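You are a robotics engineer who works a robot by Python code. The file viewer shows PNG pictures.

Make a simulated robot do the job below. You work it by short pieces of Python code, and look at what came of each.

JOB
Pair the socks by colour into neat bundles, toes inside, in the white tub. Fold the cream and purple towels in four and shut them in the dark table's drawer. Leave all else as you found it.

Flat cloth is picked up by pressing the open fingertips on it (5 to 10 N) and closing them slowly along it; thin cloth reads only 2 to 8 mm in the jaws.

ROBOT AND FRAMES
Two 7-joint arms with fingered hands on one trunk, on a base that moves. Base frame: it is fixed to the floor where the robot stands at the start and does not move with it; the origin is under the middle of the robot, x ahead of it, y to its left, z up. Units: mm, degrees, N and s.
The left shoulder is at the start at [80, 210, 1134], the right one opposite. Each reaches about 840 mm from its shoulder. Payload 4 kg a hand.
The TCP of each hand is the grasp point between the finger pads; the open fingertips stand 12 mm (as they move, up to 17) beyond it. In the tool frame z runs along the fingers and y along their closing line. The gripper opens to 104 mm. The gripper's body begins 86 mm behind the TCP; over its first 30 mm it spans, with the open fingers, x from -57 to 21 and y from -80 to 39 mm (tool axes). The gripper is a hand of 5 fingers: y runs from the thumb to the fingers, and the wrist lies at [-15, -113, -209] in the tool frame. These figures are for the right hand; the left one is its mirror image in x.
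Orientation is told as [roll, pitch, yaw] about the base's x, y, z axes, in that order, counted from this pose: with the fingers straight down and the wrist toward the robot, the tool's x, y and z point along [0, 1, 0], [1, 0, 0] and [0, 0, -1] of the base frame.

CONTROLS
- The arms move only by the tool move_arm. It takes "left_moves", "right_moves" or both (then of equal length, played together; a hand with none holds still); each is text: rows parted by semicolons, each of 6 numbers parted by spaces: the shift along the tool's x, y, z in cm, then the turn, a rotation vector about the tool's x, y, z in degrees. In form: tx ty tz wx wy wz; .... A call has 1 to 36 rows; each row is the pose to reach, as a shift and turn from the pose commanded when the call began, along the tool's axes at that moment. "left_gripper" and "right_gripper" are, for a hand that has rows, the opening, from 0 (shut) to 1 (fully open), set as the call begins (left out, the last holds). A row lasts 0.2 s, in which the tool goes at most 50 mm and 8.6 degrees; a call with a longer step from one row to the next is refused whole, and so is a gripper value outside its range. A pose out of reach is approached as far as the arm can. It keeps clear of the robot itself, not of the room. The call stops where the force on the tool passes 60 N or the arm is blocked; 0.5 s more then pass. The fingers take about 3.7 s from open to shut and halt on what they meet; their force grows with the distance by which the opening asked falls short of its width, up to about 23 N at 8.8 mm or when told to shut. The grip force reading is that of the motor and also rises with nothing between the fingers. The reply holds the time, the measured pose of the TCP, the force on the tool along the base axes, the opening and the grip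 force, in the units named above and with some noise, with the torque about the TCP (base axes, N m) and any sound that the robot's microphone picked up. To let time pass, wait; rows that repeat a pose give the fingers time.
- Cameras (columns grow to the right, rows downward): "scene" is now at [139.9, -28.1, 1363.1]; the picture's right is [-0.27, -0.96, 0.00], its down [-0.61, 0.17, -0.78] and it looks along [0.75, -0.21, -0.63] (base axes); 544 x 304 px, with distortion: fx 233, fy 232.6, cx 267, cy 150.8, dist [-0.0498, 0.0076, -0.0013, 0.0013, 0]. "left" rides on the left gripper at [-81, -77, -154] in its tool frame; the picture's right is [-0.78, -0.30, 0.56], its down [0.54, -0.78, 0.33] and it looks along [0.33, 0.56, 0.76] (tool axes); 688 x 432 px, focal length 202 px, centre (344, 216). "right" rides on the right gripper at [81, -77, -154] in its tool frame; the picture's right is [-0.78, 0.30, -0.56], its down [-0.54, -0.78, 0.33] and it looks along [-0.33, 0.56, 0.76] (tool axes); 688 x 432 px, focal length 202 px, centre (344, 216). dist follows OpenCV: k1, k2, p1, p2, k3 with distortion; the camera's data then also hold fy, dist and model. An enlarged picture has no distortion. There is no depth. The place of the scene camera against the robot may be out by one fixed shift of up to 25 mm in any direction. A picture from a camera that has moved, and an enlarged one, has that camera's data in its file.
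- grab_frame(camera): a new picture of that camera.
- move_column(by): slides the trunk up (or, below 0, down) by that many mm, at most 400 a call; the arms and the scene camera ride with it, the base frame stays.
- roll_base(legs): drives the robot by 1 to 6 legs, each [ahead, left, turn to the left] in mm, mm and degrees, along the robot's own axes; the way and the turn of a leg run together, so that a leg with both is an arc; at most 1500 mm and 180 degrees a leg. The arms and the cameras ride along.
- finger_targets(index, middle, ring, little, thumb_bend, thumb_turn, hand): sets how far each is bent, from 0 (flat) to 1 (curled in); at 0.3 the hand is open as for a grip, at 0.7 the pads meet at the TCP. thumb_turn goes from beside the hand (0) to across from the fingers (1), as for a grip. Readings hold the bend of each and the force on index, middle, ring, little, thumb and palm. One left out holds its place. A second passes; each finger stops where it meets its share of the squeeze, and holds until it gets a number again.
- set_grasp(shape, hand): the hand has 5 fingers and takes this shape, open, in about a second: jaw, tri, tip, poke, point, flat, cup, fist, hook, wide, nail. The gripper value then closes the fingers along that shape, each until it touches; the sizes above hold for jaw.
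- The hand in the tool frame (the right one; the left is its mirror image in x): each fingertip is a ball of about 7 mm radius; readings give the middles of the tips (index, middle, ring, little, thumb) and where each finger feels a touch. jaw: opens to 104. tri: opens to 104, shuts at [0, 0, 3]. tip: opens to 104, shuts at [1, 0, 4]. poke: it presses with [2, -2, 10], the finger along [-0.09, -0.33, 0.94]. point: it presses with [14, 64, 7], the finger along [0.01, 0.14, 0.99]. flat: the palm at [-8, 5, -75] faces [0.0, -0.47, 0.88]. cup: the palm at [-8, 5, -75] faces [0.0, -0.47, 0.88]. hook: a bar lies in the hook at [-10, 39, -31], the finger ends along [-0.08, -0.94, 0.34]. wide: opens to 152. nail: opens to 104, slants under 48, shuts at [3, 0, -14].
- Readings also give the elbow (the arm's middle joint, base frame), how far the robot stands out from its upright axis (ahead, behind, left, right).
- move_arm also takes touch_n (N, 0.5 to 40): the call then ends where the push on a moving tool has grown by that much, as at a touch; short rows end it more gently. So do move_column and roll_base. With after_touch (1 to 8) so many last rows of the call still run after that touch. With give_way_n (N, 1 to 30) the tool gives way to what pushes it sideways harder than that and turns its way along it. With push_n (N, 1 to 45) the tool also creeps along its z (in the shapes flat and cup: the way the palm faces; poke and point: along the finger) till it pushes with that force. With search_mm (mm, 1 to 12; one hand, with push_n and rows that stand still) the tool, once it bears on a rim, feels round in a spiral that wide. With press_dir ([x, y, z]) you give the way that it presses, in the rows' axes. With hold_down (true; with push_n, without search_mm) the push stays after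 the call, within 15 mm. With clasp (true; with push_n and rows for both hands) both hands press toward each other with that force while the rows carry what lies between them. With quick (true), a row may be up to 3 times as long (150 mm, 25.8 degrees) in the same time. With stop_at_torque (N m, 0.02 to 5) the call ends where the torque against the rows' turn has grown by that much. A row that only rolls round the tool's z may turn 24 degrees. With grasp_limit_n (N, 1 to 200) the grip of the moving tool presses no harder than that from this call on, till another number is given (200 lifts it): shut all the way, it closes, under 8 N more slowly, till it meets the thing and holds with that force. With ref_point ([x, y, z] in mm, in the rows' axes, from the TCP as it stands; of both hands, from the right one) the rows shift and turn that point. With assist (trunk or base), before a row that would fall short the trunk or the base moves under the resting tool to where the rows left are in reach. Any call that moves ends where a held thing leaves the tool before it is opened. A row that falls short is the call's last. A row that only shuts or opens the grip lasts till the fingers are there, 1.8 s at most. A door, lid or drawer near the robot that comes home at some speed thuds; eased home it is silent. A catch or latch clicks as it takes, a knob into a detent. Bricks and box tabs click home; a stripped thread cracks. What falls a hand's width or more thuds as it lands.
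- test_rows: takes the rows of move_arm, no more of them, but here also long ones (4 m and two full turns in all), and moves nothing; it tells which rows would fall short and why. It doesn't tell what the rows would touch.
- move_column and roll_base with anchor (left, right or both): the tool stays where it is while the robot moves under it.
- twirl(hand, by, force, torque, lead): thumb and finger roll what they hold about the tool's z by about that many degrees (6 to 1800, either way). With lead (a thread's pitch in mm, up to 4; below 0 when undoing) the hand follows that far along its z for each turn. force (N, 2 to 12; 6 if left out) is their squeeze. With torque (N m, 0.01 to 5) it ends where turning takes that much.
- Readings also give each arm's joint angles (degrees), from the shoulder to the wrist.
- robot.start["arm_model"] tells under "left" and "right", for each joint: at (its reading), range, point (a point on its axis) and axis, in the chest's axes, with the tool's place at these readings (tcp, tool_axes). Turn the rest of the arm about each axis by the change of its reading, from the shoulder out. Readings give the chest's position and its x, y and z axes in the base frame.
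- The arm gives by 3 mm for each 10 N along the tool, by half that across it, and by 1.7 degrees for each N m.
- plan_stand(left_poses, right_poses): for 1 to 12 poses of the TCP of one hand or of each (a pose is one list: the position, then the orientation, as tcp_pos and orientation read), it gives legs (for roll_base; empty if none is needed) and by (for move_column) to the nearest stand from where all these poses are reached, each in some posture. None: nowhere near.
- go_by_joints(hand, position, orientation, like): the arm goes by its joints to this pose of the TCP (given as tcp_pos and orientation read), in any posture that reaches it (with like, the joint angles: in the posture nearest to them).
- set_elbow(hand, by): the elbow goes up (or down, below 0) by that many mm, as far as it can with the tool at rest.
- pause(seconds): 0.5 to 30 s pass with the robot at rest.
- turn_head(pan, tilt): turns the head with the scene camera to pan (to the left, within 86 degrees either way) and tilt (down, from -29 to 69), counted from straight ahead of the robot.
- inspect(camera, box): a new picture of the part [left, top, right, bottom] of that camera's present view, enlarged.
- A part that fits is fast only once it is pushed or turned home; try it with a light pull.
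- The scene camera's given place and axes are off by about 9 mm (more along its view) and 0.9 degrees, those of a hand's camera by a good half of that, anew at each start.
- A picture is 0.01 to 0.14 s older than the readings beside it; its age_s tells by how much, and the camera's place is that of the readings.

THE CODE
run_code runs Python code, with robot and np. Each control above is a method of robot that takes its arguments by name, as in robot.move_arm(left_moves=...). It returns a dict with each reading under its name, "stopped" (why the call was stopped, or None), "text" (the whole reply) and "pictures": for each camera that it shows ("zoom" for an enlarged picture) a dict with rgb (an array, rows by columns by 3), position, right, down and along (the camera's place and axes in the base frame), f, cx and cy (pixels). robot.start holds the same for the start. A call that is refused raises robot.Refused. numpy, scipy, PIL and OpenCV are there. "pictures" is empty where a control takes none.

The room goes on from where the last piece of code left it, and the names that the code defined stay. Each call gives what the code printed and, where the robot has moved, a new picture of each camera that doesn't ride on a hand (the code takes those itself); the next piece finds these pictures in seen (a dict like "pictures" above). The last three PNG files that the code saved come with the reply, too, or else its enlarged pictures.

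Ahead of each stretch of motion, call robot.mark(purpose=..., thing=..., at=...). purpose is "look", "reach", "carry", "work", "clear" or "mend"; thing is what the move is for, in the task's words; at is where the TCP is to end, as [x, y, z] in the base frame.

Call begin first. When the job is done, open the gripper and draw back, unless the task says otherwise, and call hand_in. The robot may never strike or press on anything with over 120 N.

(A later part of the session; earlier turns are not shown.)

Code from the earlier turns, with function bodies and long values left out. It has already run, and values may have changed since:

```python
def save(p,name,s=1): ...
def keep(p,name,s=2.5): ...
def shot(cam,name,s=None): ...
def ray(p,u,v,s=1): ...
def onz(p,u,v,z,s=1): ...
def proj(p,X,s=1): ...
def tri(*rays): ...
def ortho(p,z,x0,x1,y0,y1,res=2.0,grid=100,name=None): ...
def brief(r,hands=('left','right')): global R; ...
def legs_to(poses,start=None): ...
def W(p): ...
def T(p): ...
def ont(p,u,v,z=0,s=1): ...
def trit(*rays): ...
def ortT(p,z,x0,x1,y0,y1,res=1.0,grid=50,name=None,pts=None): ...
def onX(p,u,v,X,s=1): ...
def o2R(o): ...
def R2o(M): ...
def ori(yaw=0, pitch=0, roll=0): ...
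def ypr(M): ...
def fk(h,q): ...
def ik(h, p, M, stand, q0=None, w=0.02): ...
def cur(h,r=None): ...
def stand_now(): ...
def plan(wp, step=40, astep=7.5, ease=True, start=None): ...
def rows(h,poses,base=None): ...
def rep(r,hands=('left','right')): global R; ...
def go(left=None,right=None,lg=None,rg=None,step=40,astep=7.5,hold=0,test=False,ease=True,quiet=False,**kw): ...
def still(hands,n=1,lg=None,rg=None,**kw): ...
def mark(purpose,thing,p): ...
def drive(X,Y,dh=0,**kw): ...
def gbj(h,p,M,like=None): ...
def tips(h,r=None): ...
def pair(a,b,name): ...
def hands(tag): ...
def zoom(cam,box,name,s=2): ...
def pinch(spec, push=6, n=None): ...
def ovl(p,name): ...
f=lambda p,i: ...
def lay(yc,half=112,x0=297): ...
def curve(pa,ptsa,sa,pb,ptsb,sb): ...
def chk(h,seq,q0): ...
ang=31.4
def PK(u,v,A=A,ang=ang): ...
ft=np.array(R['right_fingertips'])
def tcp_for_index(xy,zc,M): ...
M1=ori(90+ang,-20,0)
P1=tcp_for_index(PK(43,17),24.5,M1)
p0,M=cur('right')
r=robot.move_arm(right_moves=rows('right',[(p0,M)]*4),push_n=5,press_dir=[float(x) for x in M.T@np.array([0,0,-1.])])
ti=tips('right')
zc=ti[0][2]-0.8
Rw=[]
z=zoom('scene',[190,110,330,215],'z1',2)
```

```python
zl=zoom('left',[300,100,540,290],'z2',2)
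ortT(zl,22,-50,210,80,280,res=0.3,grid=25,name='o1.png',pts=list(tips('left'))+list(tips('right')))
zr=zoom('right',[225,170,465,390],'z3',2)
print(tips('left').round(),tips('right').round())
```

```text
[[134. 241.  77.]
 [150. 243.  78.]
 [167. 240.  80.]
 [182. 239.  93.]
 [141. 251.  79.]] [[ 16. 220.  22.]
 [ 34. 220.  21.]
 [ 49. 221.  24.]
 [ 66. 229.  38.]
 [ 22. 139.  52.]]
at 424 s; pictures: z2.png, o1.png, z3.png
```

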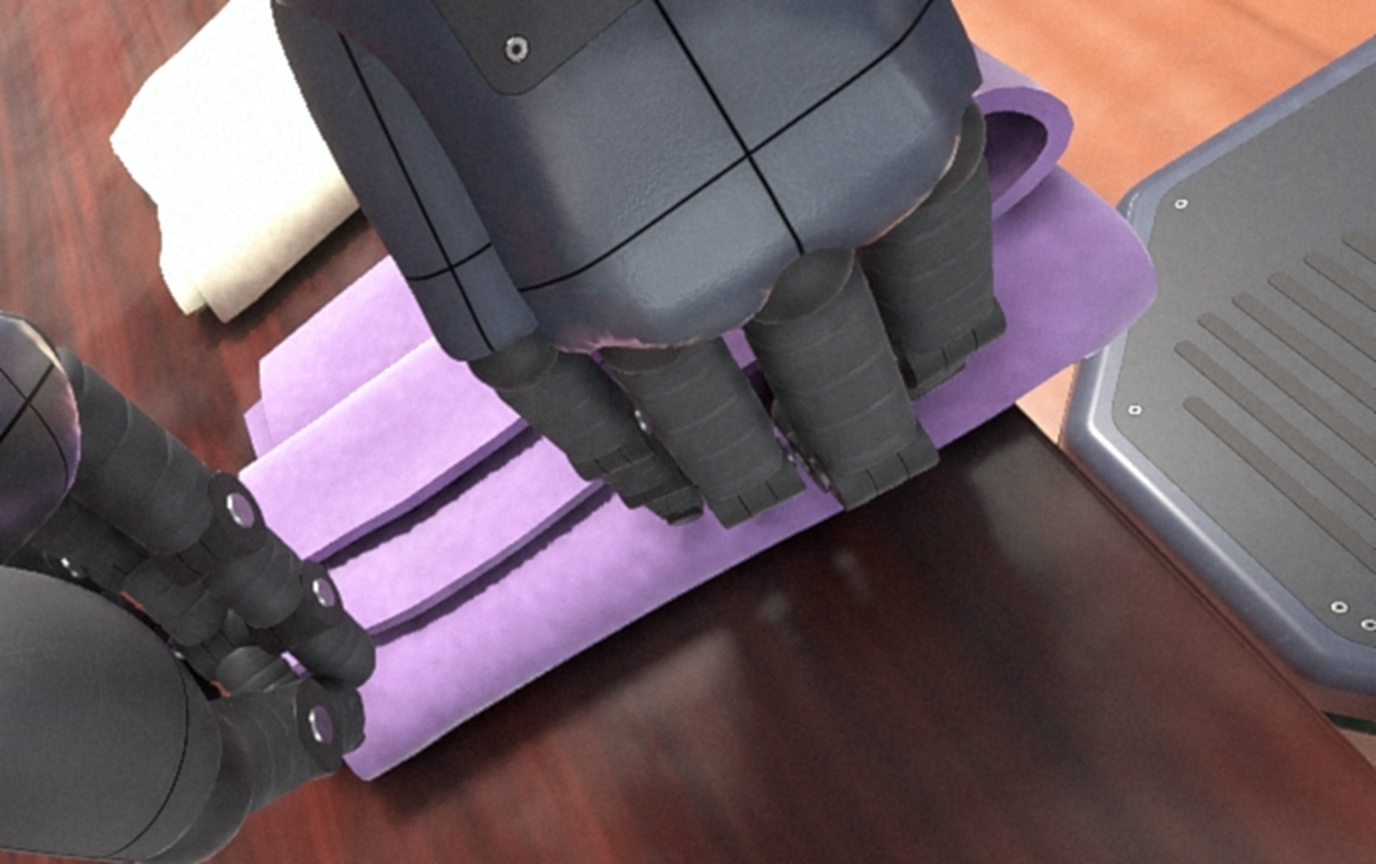

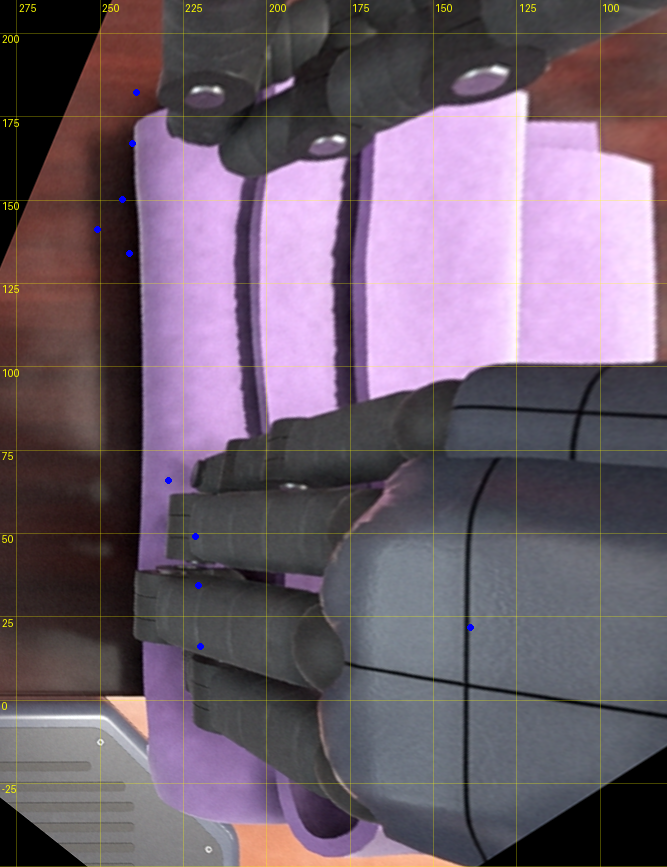

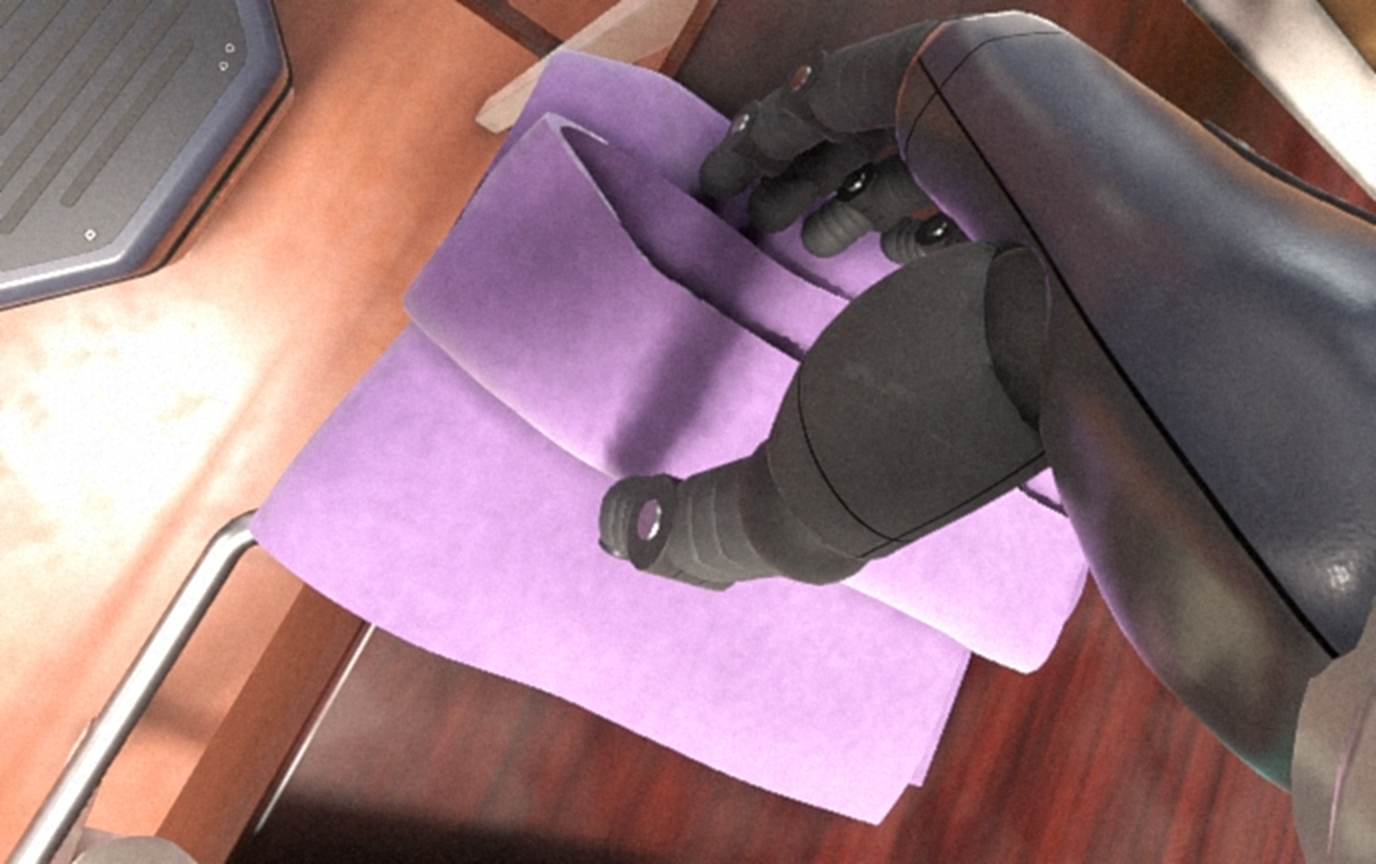

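```python
mark('work','purple towel',(120,234,27))
go(left=[((122,235,50),None),((120,234,30),None)],step=15)
still(['left'],n=4,push_n=6,hold_down=True)
M3=ori(90,-17,0)
Rw=[(tcp_for_index((8,218),25.5,M3),M3),(tcp_for_index((-5,203),27,M3),M3),(tcp_for_index((-10,182),28.5,M3),M3)]
mark('work','purple towel',Rw[-1][0])
go(right=Rw,step=7,ease=False)
pl,pr=hands('t')
z=zoom('scene',[190,110,330,215],'z1',2)
zr=zoom('right',[225,170,465,390],'z3',2)
```

```text
t 425.3 stopped: None stand [-405.8  154.1  409.5    0.7]
  left [119.6 233.6  29.8] ypr [-89.8  -0.1   0. ] F [-0.8  0.3  0.5] w 0.0 gf 23.1 ff [0.0, 0.1, 0.0, 0.0, 0.1, 0.0] 
      q [-13.8, 39.8, 20.2, 62.1, 24.5, -100.9, -87.6] elb [-154.  317.  167.]
  >> left joints allow a turn about the tool's z of: [80.0, -90.0]
t 426.8 stopped: None stand [-406.2  154.1  409.5    0.7]
  left [119.5 233.7  22.9] ypr [-89.8  -0.    0. ] F [-0.3 -0.9  4.3] w 0.0 gf 23.2 ff [0.1, 0.0, 0.0, 0.0, 0.0, 0.0] 
      q [-13.7, 39.4, 20.2, 61.3, 24.6, -99.8, -88.3] elb [-156.  319.  165.]
  >> left joints allow a turn about the tool's z of: [70.0, -90.0]
t 429.2 stopped: None stand [-406.4  154.   409.5    0.7]
  right [ -3.9 140.7  44.7] ypr [ 89.7 -17.2  -0.2] F [0.8 0.3 0.2] w 74.5 gf 0.0 ff [0.1, 0.0, 0.1, 0.1, 0.1, 0.0] 
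      q [2.5, 27.8, -34.9, 91.8, 33.0, -101.5, -47.8] elb [-195.  -71.  136.]
  >> right joints allow a turn about the tool's z of: [120.0, -120.0]
at 432 s; pictures: scene, ht.png, z1.png, z3.png
```

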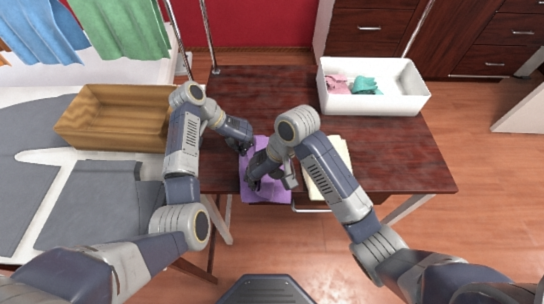

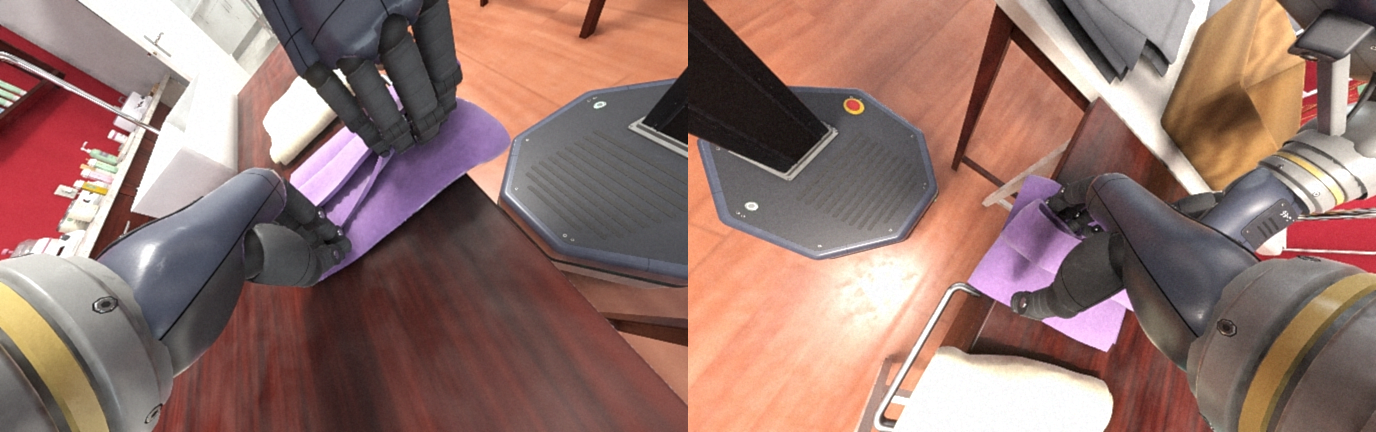

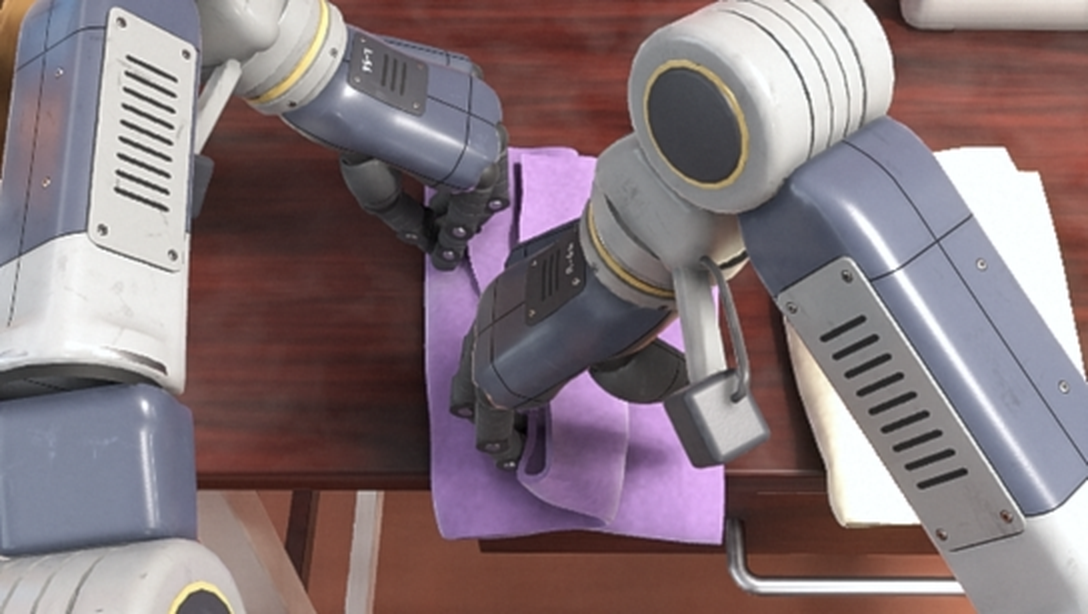

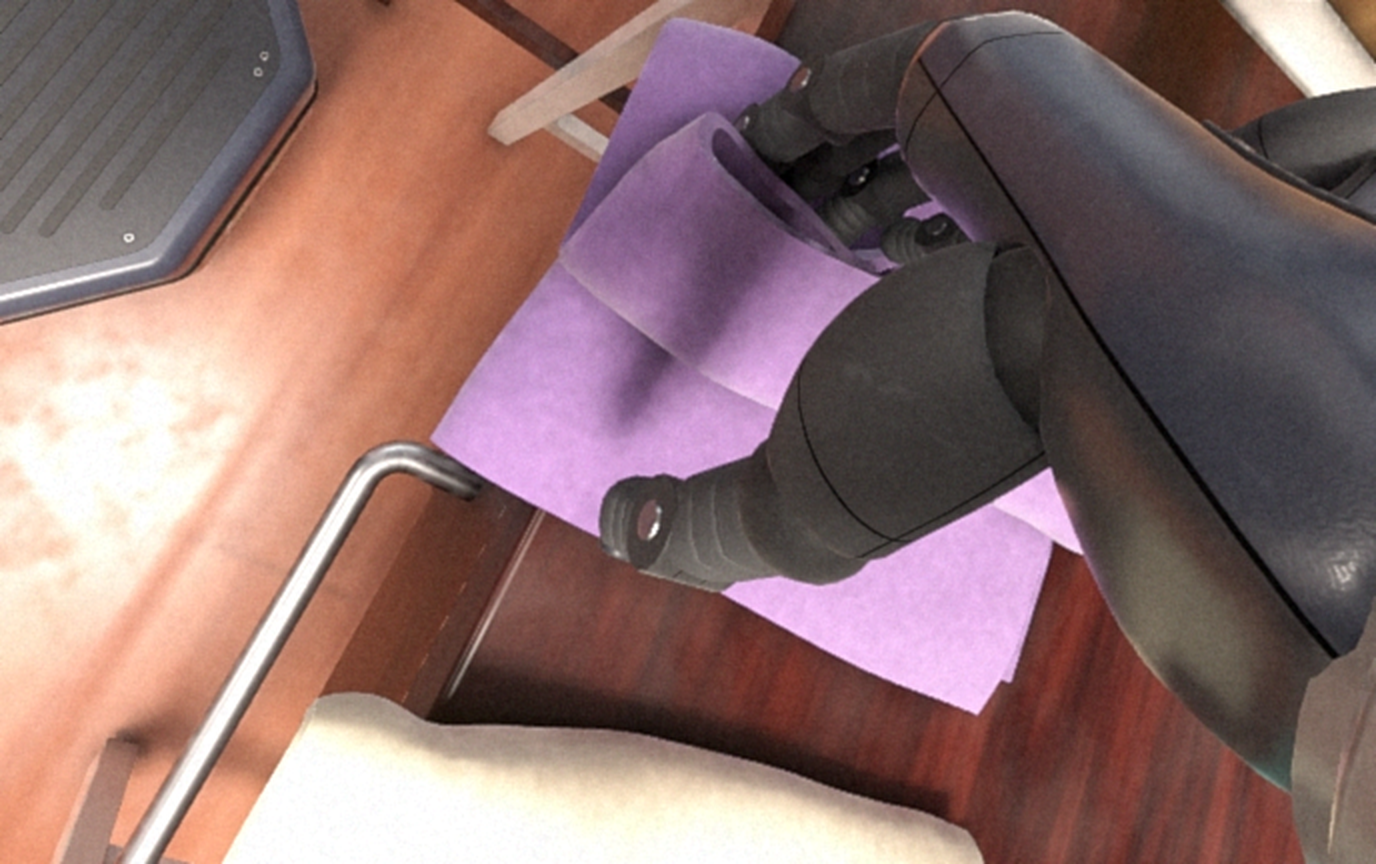

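```python
Rw=[(tcp_for_index((-12,155),29,M3),M3),(tcp_for_index((-12,128),30.5,M3),M3)]
mark('work','purple towel',Rw[-1][0])
go(right=Rw,step=7,ease=False)
pl,pr=hands('u')
z=zoom('scene',[190,110,330,215],'z1',2)
zl=zoom('left',[250,60,530,290],'z2',2)
```

```text
t 435.1 stopped: None stand [-406.4  154.   409.5    0.7]
  right [-5.3 87.3 47.1] ypr [ 90.3 -17.2   0.2] F [ 0.3  0.2 -0.3] w 74.5 gf 0.1 ff [0.1, 0.0, 0.0, 0.0, 0.0, 0.0] 
      q [10.4, 24.5, -33.2, 96.1, 33.1, -106.3, -55.8] elb [-215.  -84.  129.]
  >> right joints allow a turn about the tool's z of: [130.0, -150.0]
at 438 s; pictures: scene, hu.png, z1.png, z2.png
```

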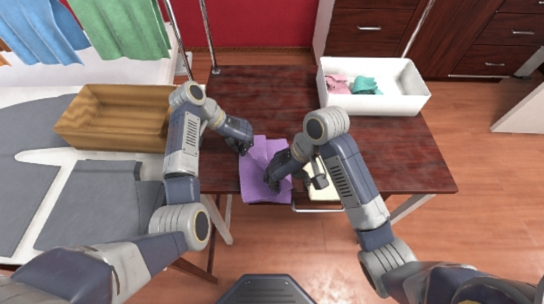

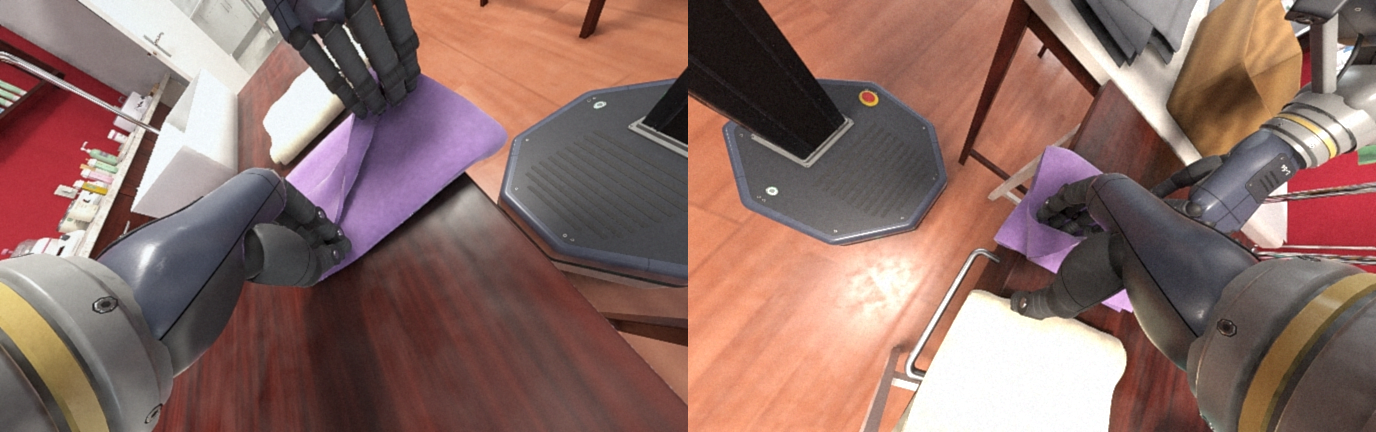

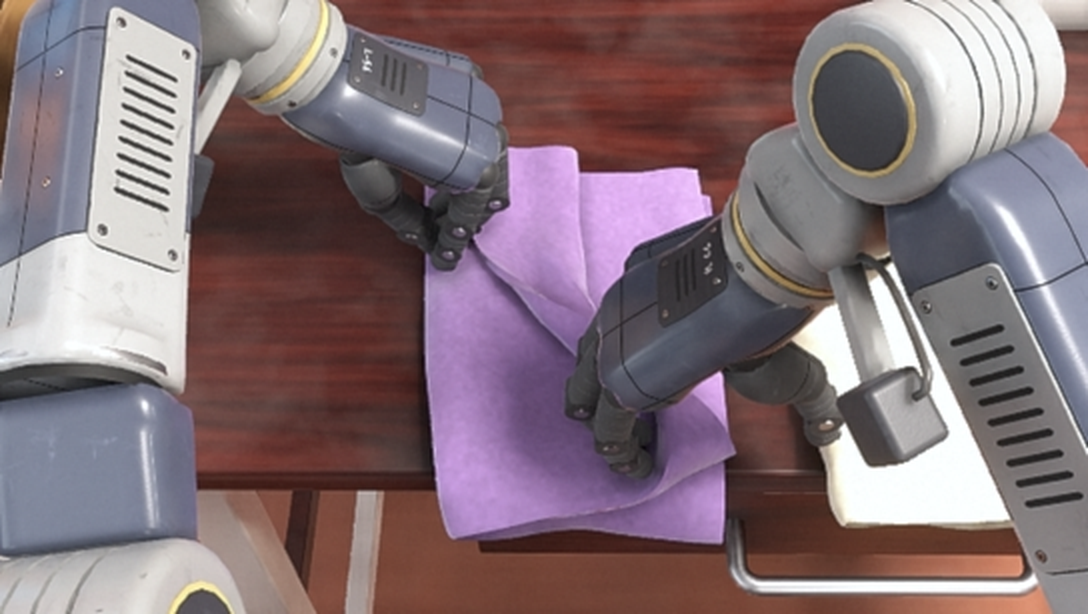

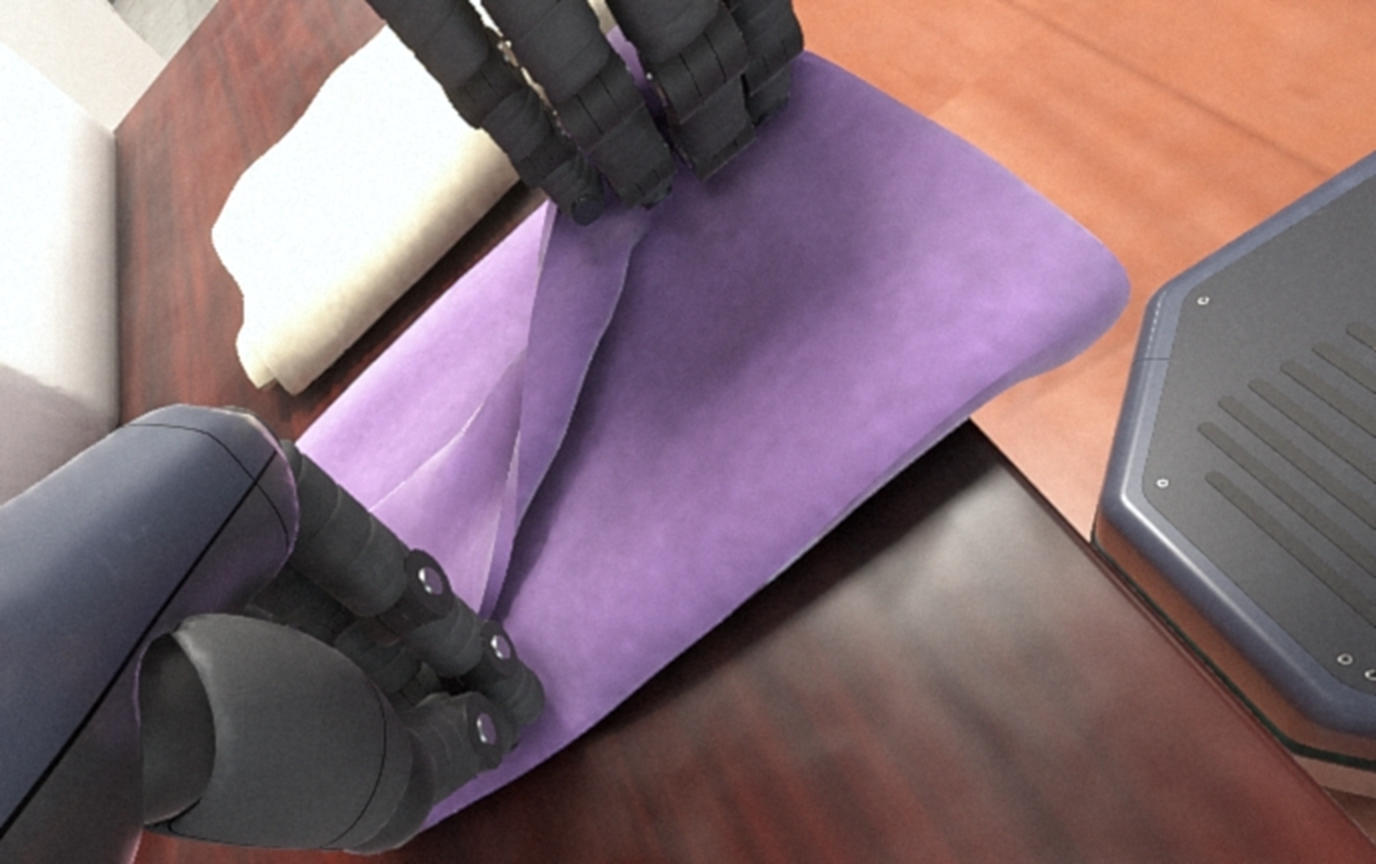

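```python
mark('clear','purple towel',(20,340,150))
Lw=[((120,242,50),ori(-90,0,0)),((95,290,115),ori(-62,5,0)),((20,340,150),ori(-5,25,0))]
go(left=Lw,lg=0.5,step=25)
pl,pr=hands('v')
z=zoom('scene',[190,110,330,215],'z1',2)
```

```text
t 442.2 stopped: None stand [-406.8  154.2  409.6    0.7]
  left [ 20.4 340.1 147.9] ypr [-5.1 25.   0.1] F [-0.8  0.5  0.2] w 51.5 gf 0.1 ff [0.1, 0.0, 0.1, 0.1, 0.0, 0.0] 
      q [-31.0, -15.9, 28.0, 133.4, 5.8, -57.2, 2.5] elb [-416.  407.  125.]
  >> left joints allow a turn about the tool's z of: [70.0, -90.0]
at 442 s; pictures: scene, hv.png, z1.png
```

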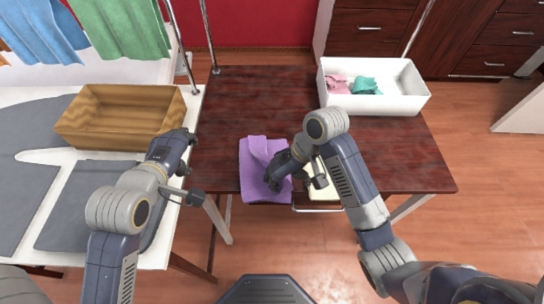

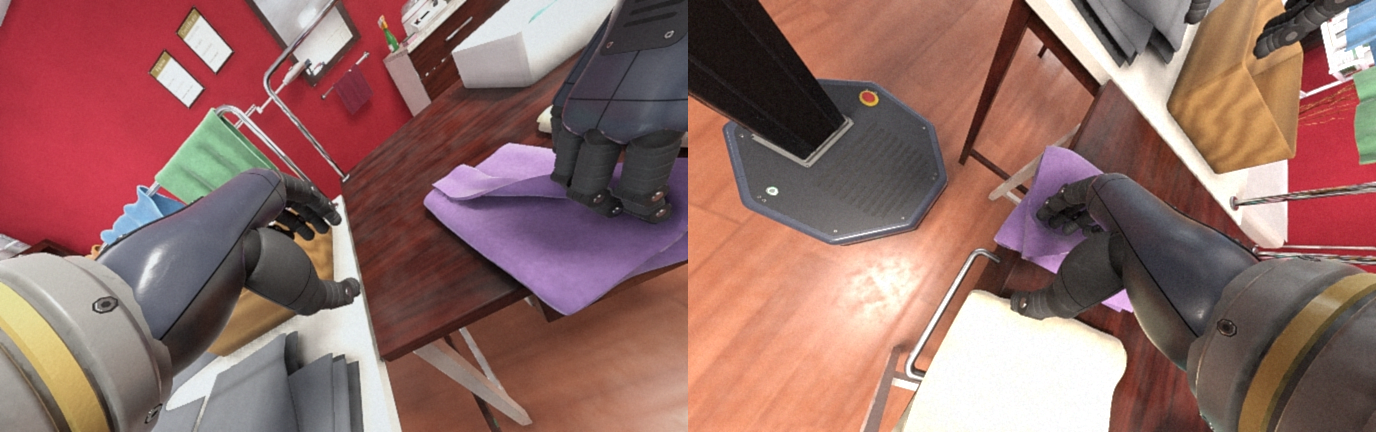

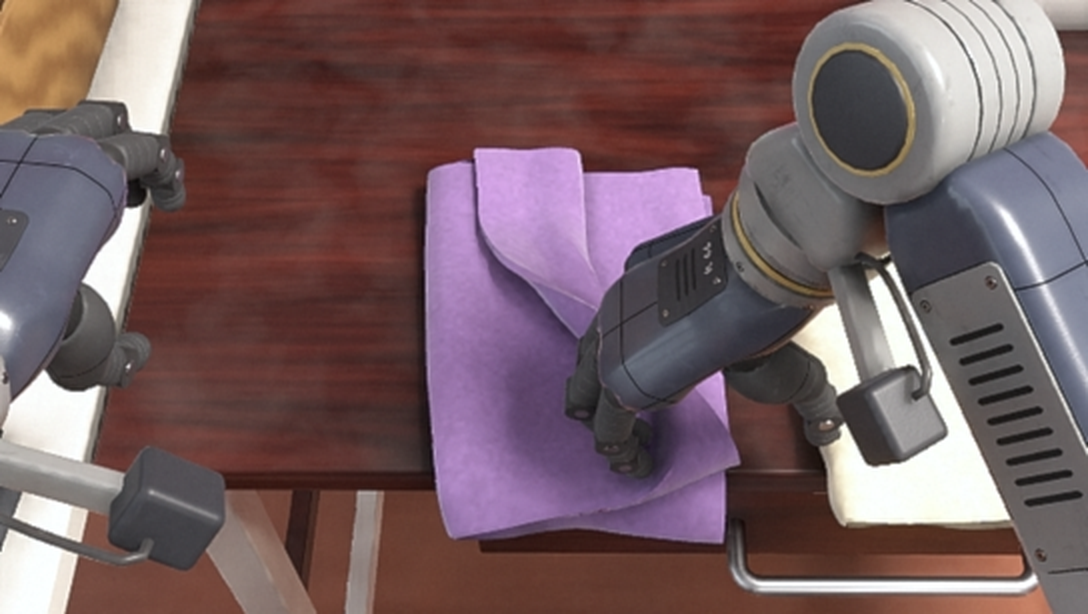

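```python
Rw=[(tcp_for_index((5,134),37,M3),M3),(tcp_for_index((45,138),38,M3),M3)]
mark('work','purple towel',Rw[-1][0])
go(right=Rw,step=8,ease=False)
pl,pr=hands('w')
z=zoom('scene',[190,110,330,215],'z1',2)
zl=zoom('left',[400,110,688,330],'z2',2)
```

```text
t 444.1 stopped: None stand [-406.3  154.3  409.6    0.7]
  right [51.2 97.2 55. ] ypr [ 90.3 -17.3   0.2] F [ 0.3 -0.1 -0.9] w 74.5 gf 0.0 ff [0.1, 0.0, 0.0, 0.0, 0.1, 0.1] 
      q [6.4, 35.0, -31.2, 82.9, 36.7, -102.9, -56.6] elb [-165.  -82.  153.]
  >> right joints allow a turn about the tool's z of: [240.0, -130.0]
at 444 s; pictures: scene, hw.png, z1.png, z2.png
```

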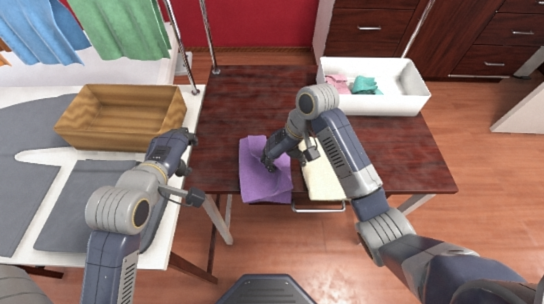

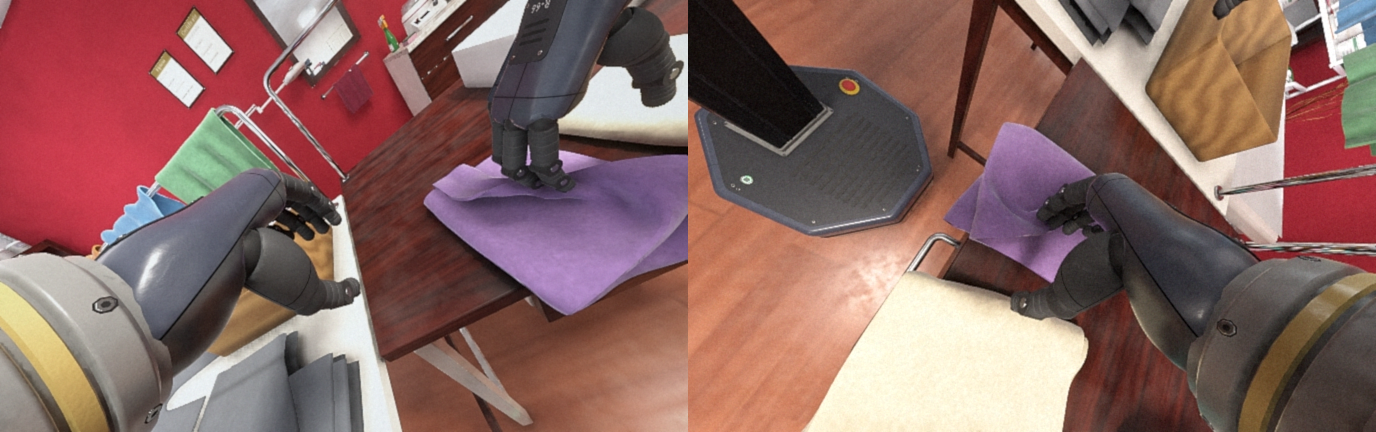

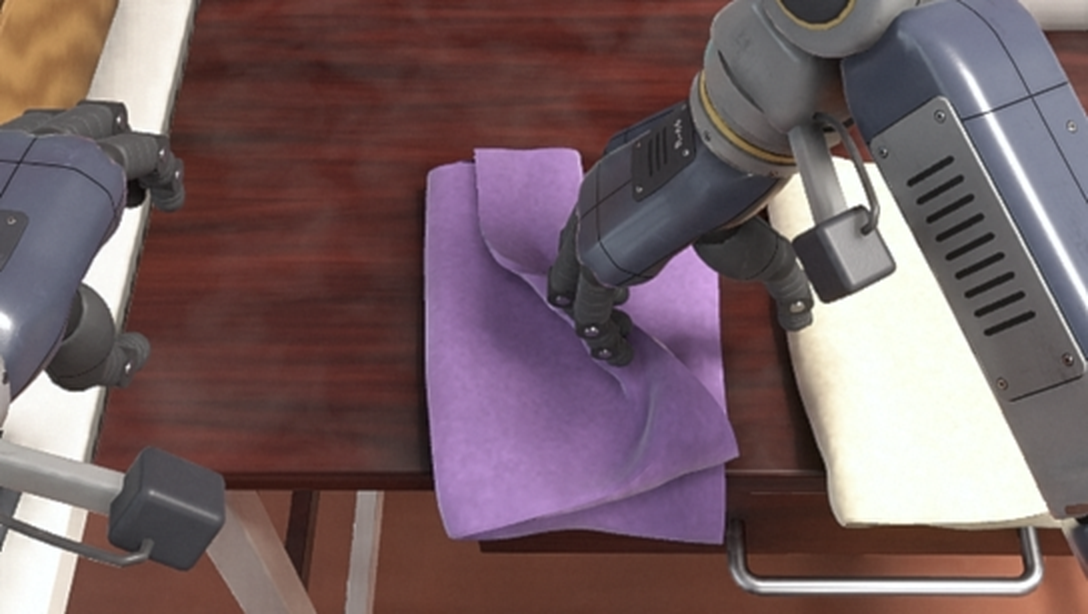

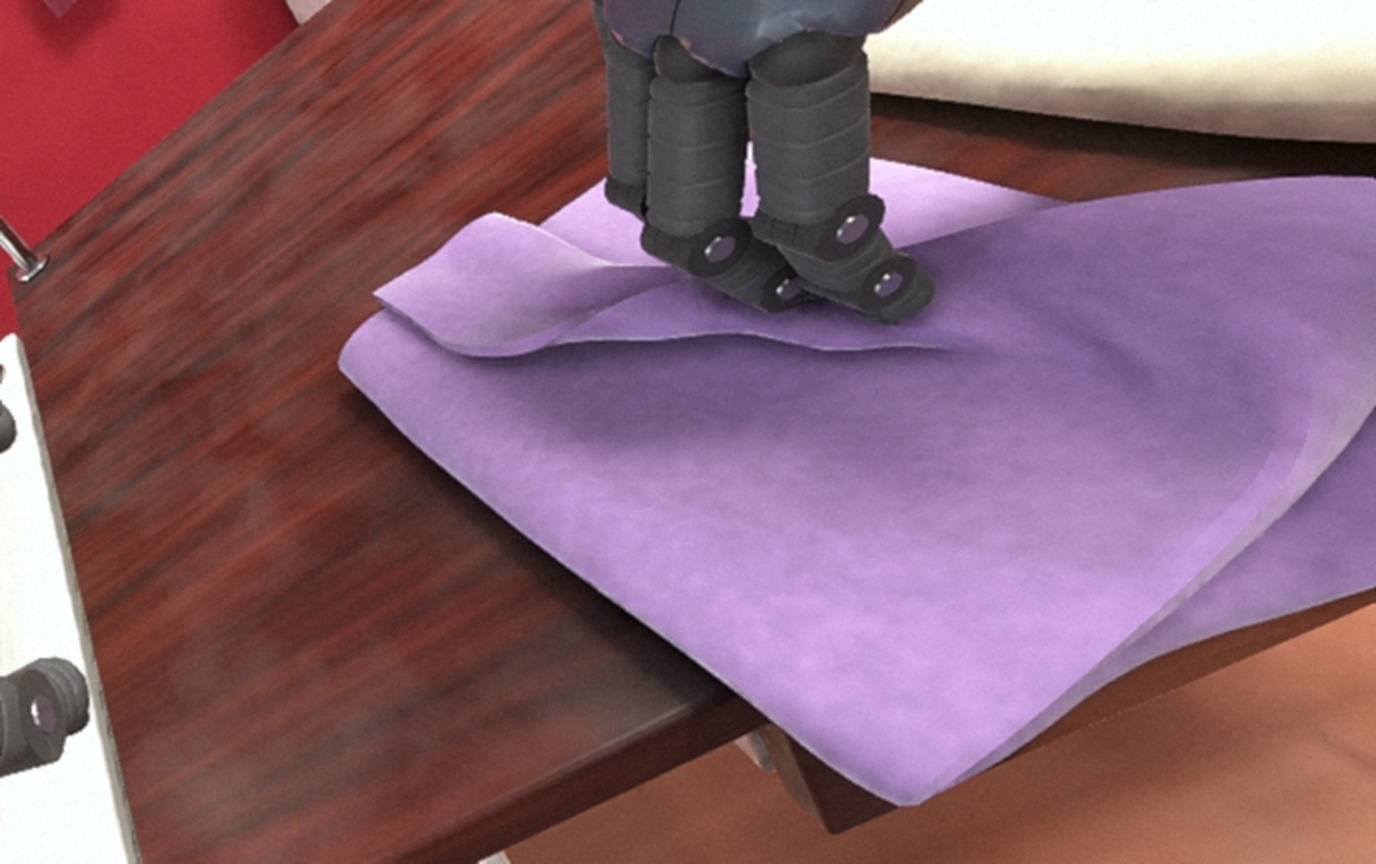

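```python
z=zoom('scene',[228,125,300,180],'z1',2)
zl=zoom('left',[415,135,560,225],'z2',2)
zr=zoom('right',[245,110,430,290],'z3',2)
```

```text
at 444 s; pictures: z1.png, z2.png, z3.png
```

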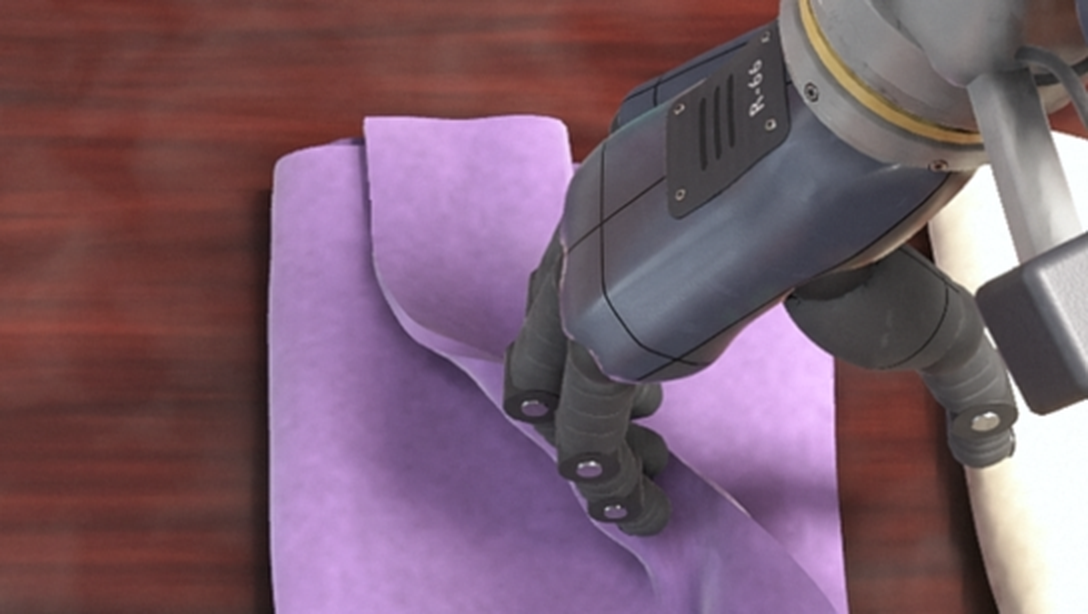

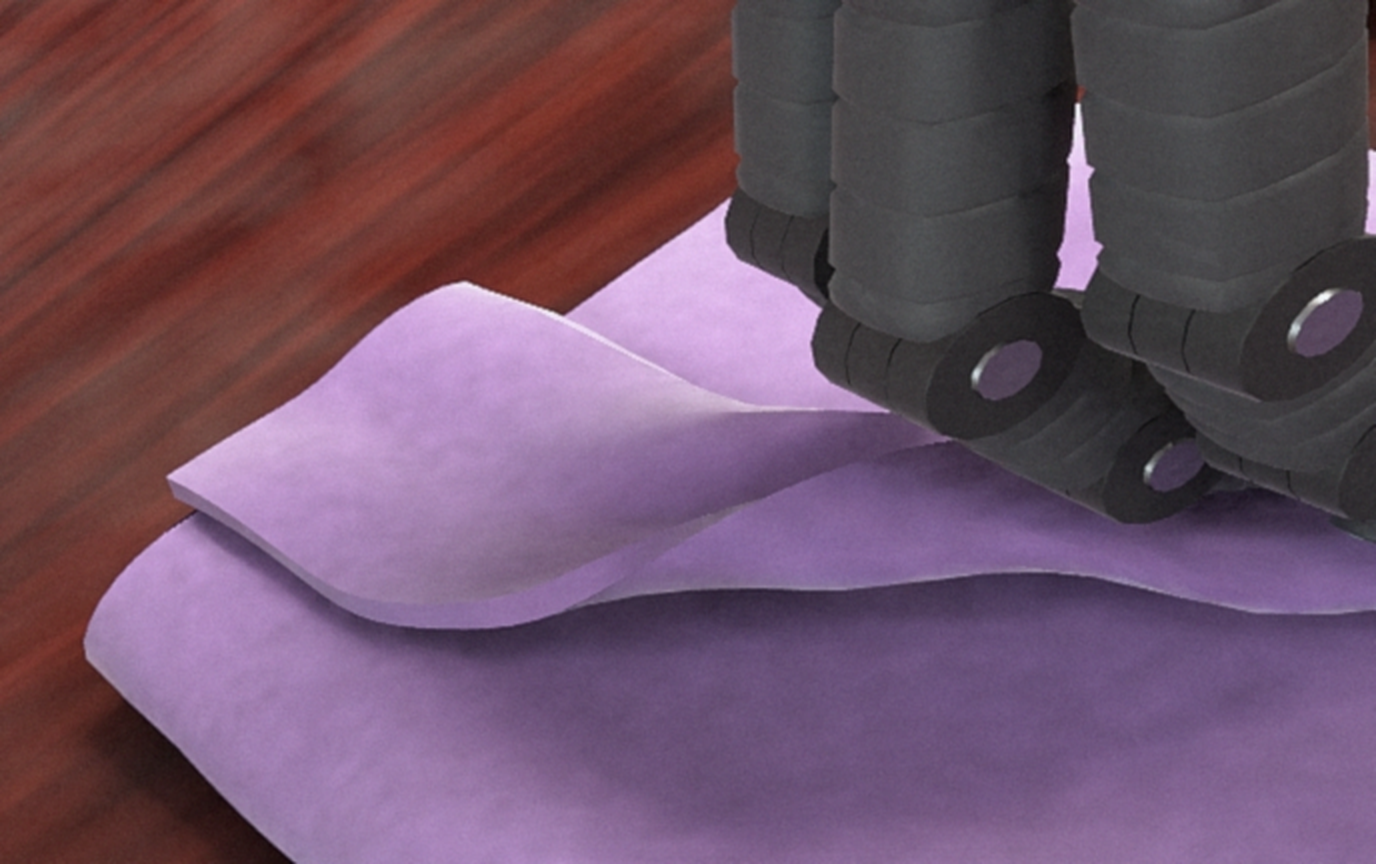

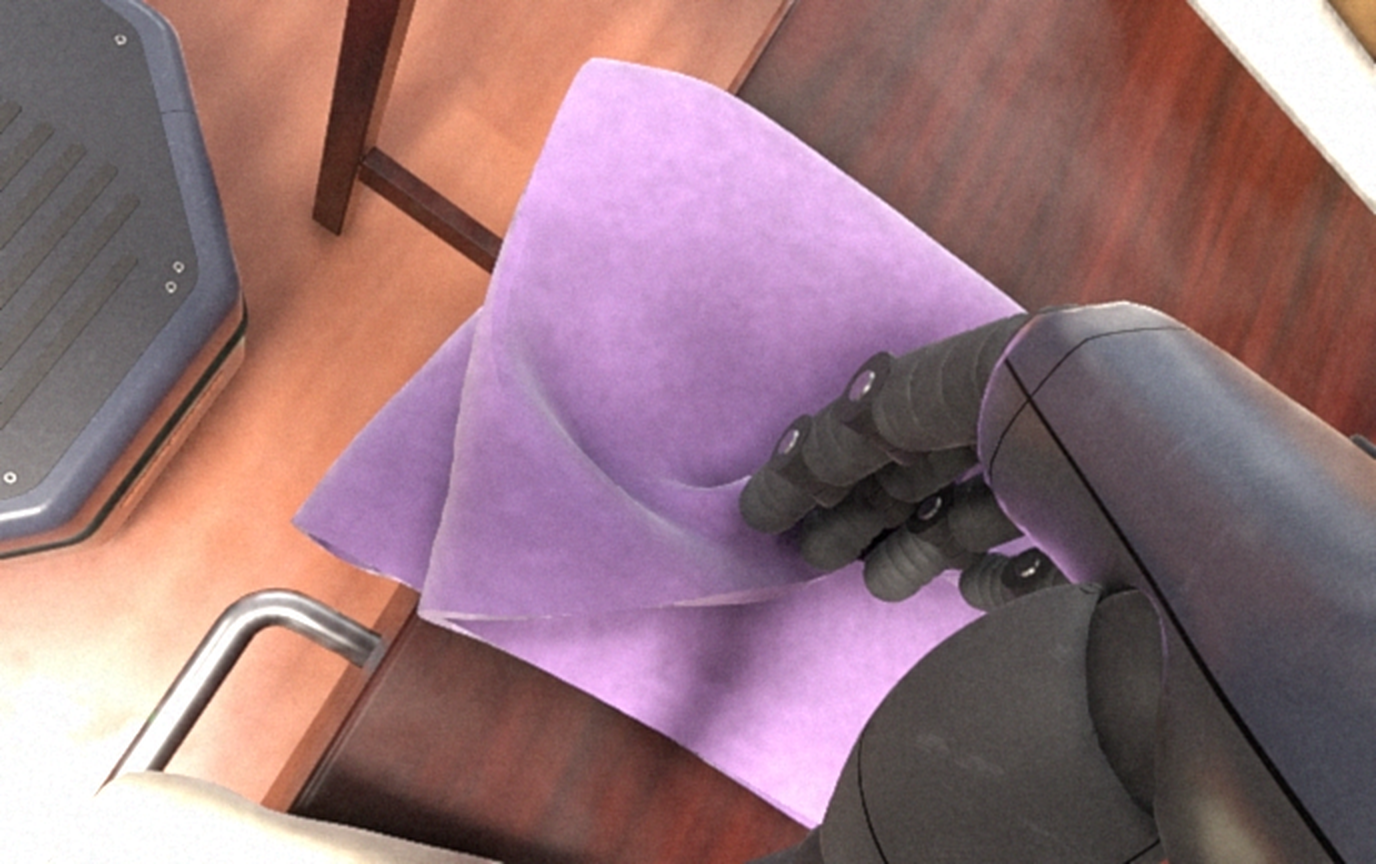

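```python
Ps=tcp_for_index((118,226),27,M3)
mark('mend','purple towel',Ps)
Rw=[(tcp_for_index((55,150),62,M3),M3),(tcp_for_index((112,222),58,M3),M3),(Ps,M3)]
Lw=[((18,300,125),ori(-3,18,0)),((20,222,65),ori(0,10,0)),((20,217,30),ori(0,8,0))]
pl_=go(Lw,Rw,test=True,step=20)
go(Lw,Rw,lg=0,step=20)
still(['left'],n=3,push_n=5,hold_down=True)
pl,pr=hands('x')
z=zoom('scene',[190,110,330,215],'z1',2)
zr=zoom('right',[245,130,470,330],'z3',2)
print(tips('left').round(),tips('right').round())
```

```text
12 rows: every row is in reach
left fingertips at the last pose, as now bent (base frame): [[1054.0, -257.0, 831.0], [1055.0, -274.0, 830.0], [1056.0, -291.0, 833.0], [1056.0, -306.0, 847.0], [1120.0, -258.0, 822.0]]
right fingertips at the last pose, as now bent (base frame): [[989.0, -276.0, 827.0], [972.0, -278.0, 827.0], [956.0, -280.0, 831.0], [940.0, -287.0, 844.0], [977.0, -194.0, 854.0]]
t 447.1 stopped: None stand [-406.1  154.2  409.7    0.7]
  left [ 19.7 216.2  30.6] ypr [-0.1  8.2 -0.3] F [ 1.6 -1.7 -0.4] w 0.0 gf 23.8 ff [0.0, 0.1, 0.0, 0.0, 0.0, 0.0] 
      q [-41.4, -2.9, 7.6, 110.5, -23.8, -69.4, 33.9] elb [-354.  386.  111.]
  right [124.5 184.3  44.5] ypr [ 89.8 -17.   -0.1] F [ 1.3 -1.1  0.8] w 74.5 gf 0.2 ff [0.0, 0.0, 0.0, 0.0, 0.0, 0.0] 
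      q [-8.8, 51.1, -29.3, 53.4, 39.4, -88.6, -55.8] elb [-100.  -29.  207.]
  >> left joints allow a turn about the tool's z of: [120.0, -80.0] | right joints allow a turn about the tool's z of: [100.0, -40.0]
t 448.2 stopped: None stand [-406.2  154.2  409.7    0.7]
  left [ 20.4 216.7  24.9] ypr [-0.   8.2 -0.3] F [-0.8 -0.1  1.7] w 0.0 gf 23.1 ff [0.0, 0.0, 0.1, 0.1, 0.1, 0.0] 
      q [-41.2, -3.3, 7.6, 109.7, -23.9, -68.1, 34.5] elb [-356.  387.  111.]
  >> left joints allow a turn about the tool's z of: [170.0, -80.0]
[[ 24. 211.  21.]
 [ 25. 227.  22.]
 [ 20. 244.  24.]
 [ 20. 259.  37.]
 [ 20. 217.  24.]] [[118. 224.  29.]
 [135. 226.  28.]
 [151. 226.  32.]
 [168. 233.  45.]
 [124. 141.  55.]]
at 448 s; pictures: scene, hx.png, z1.png, z3.png
```

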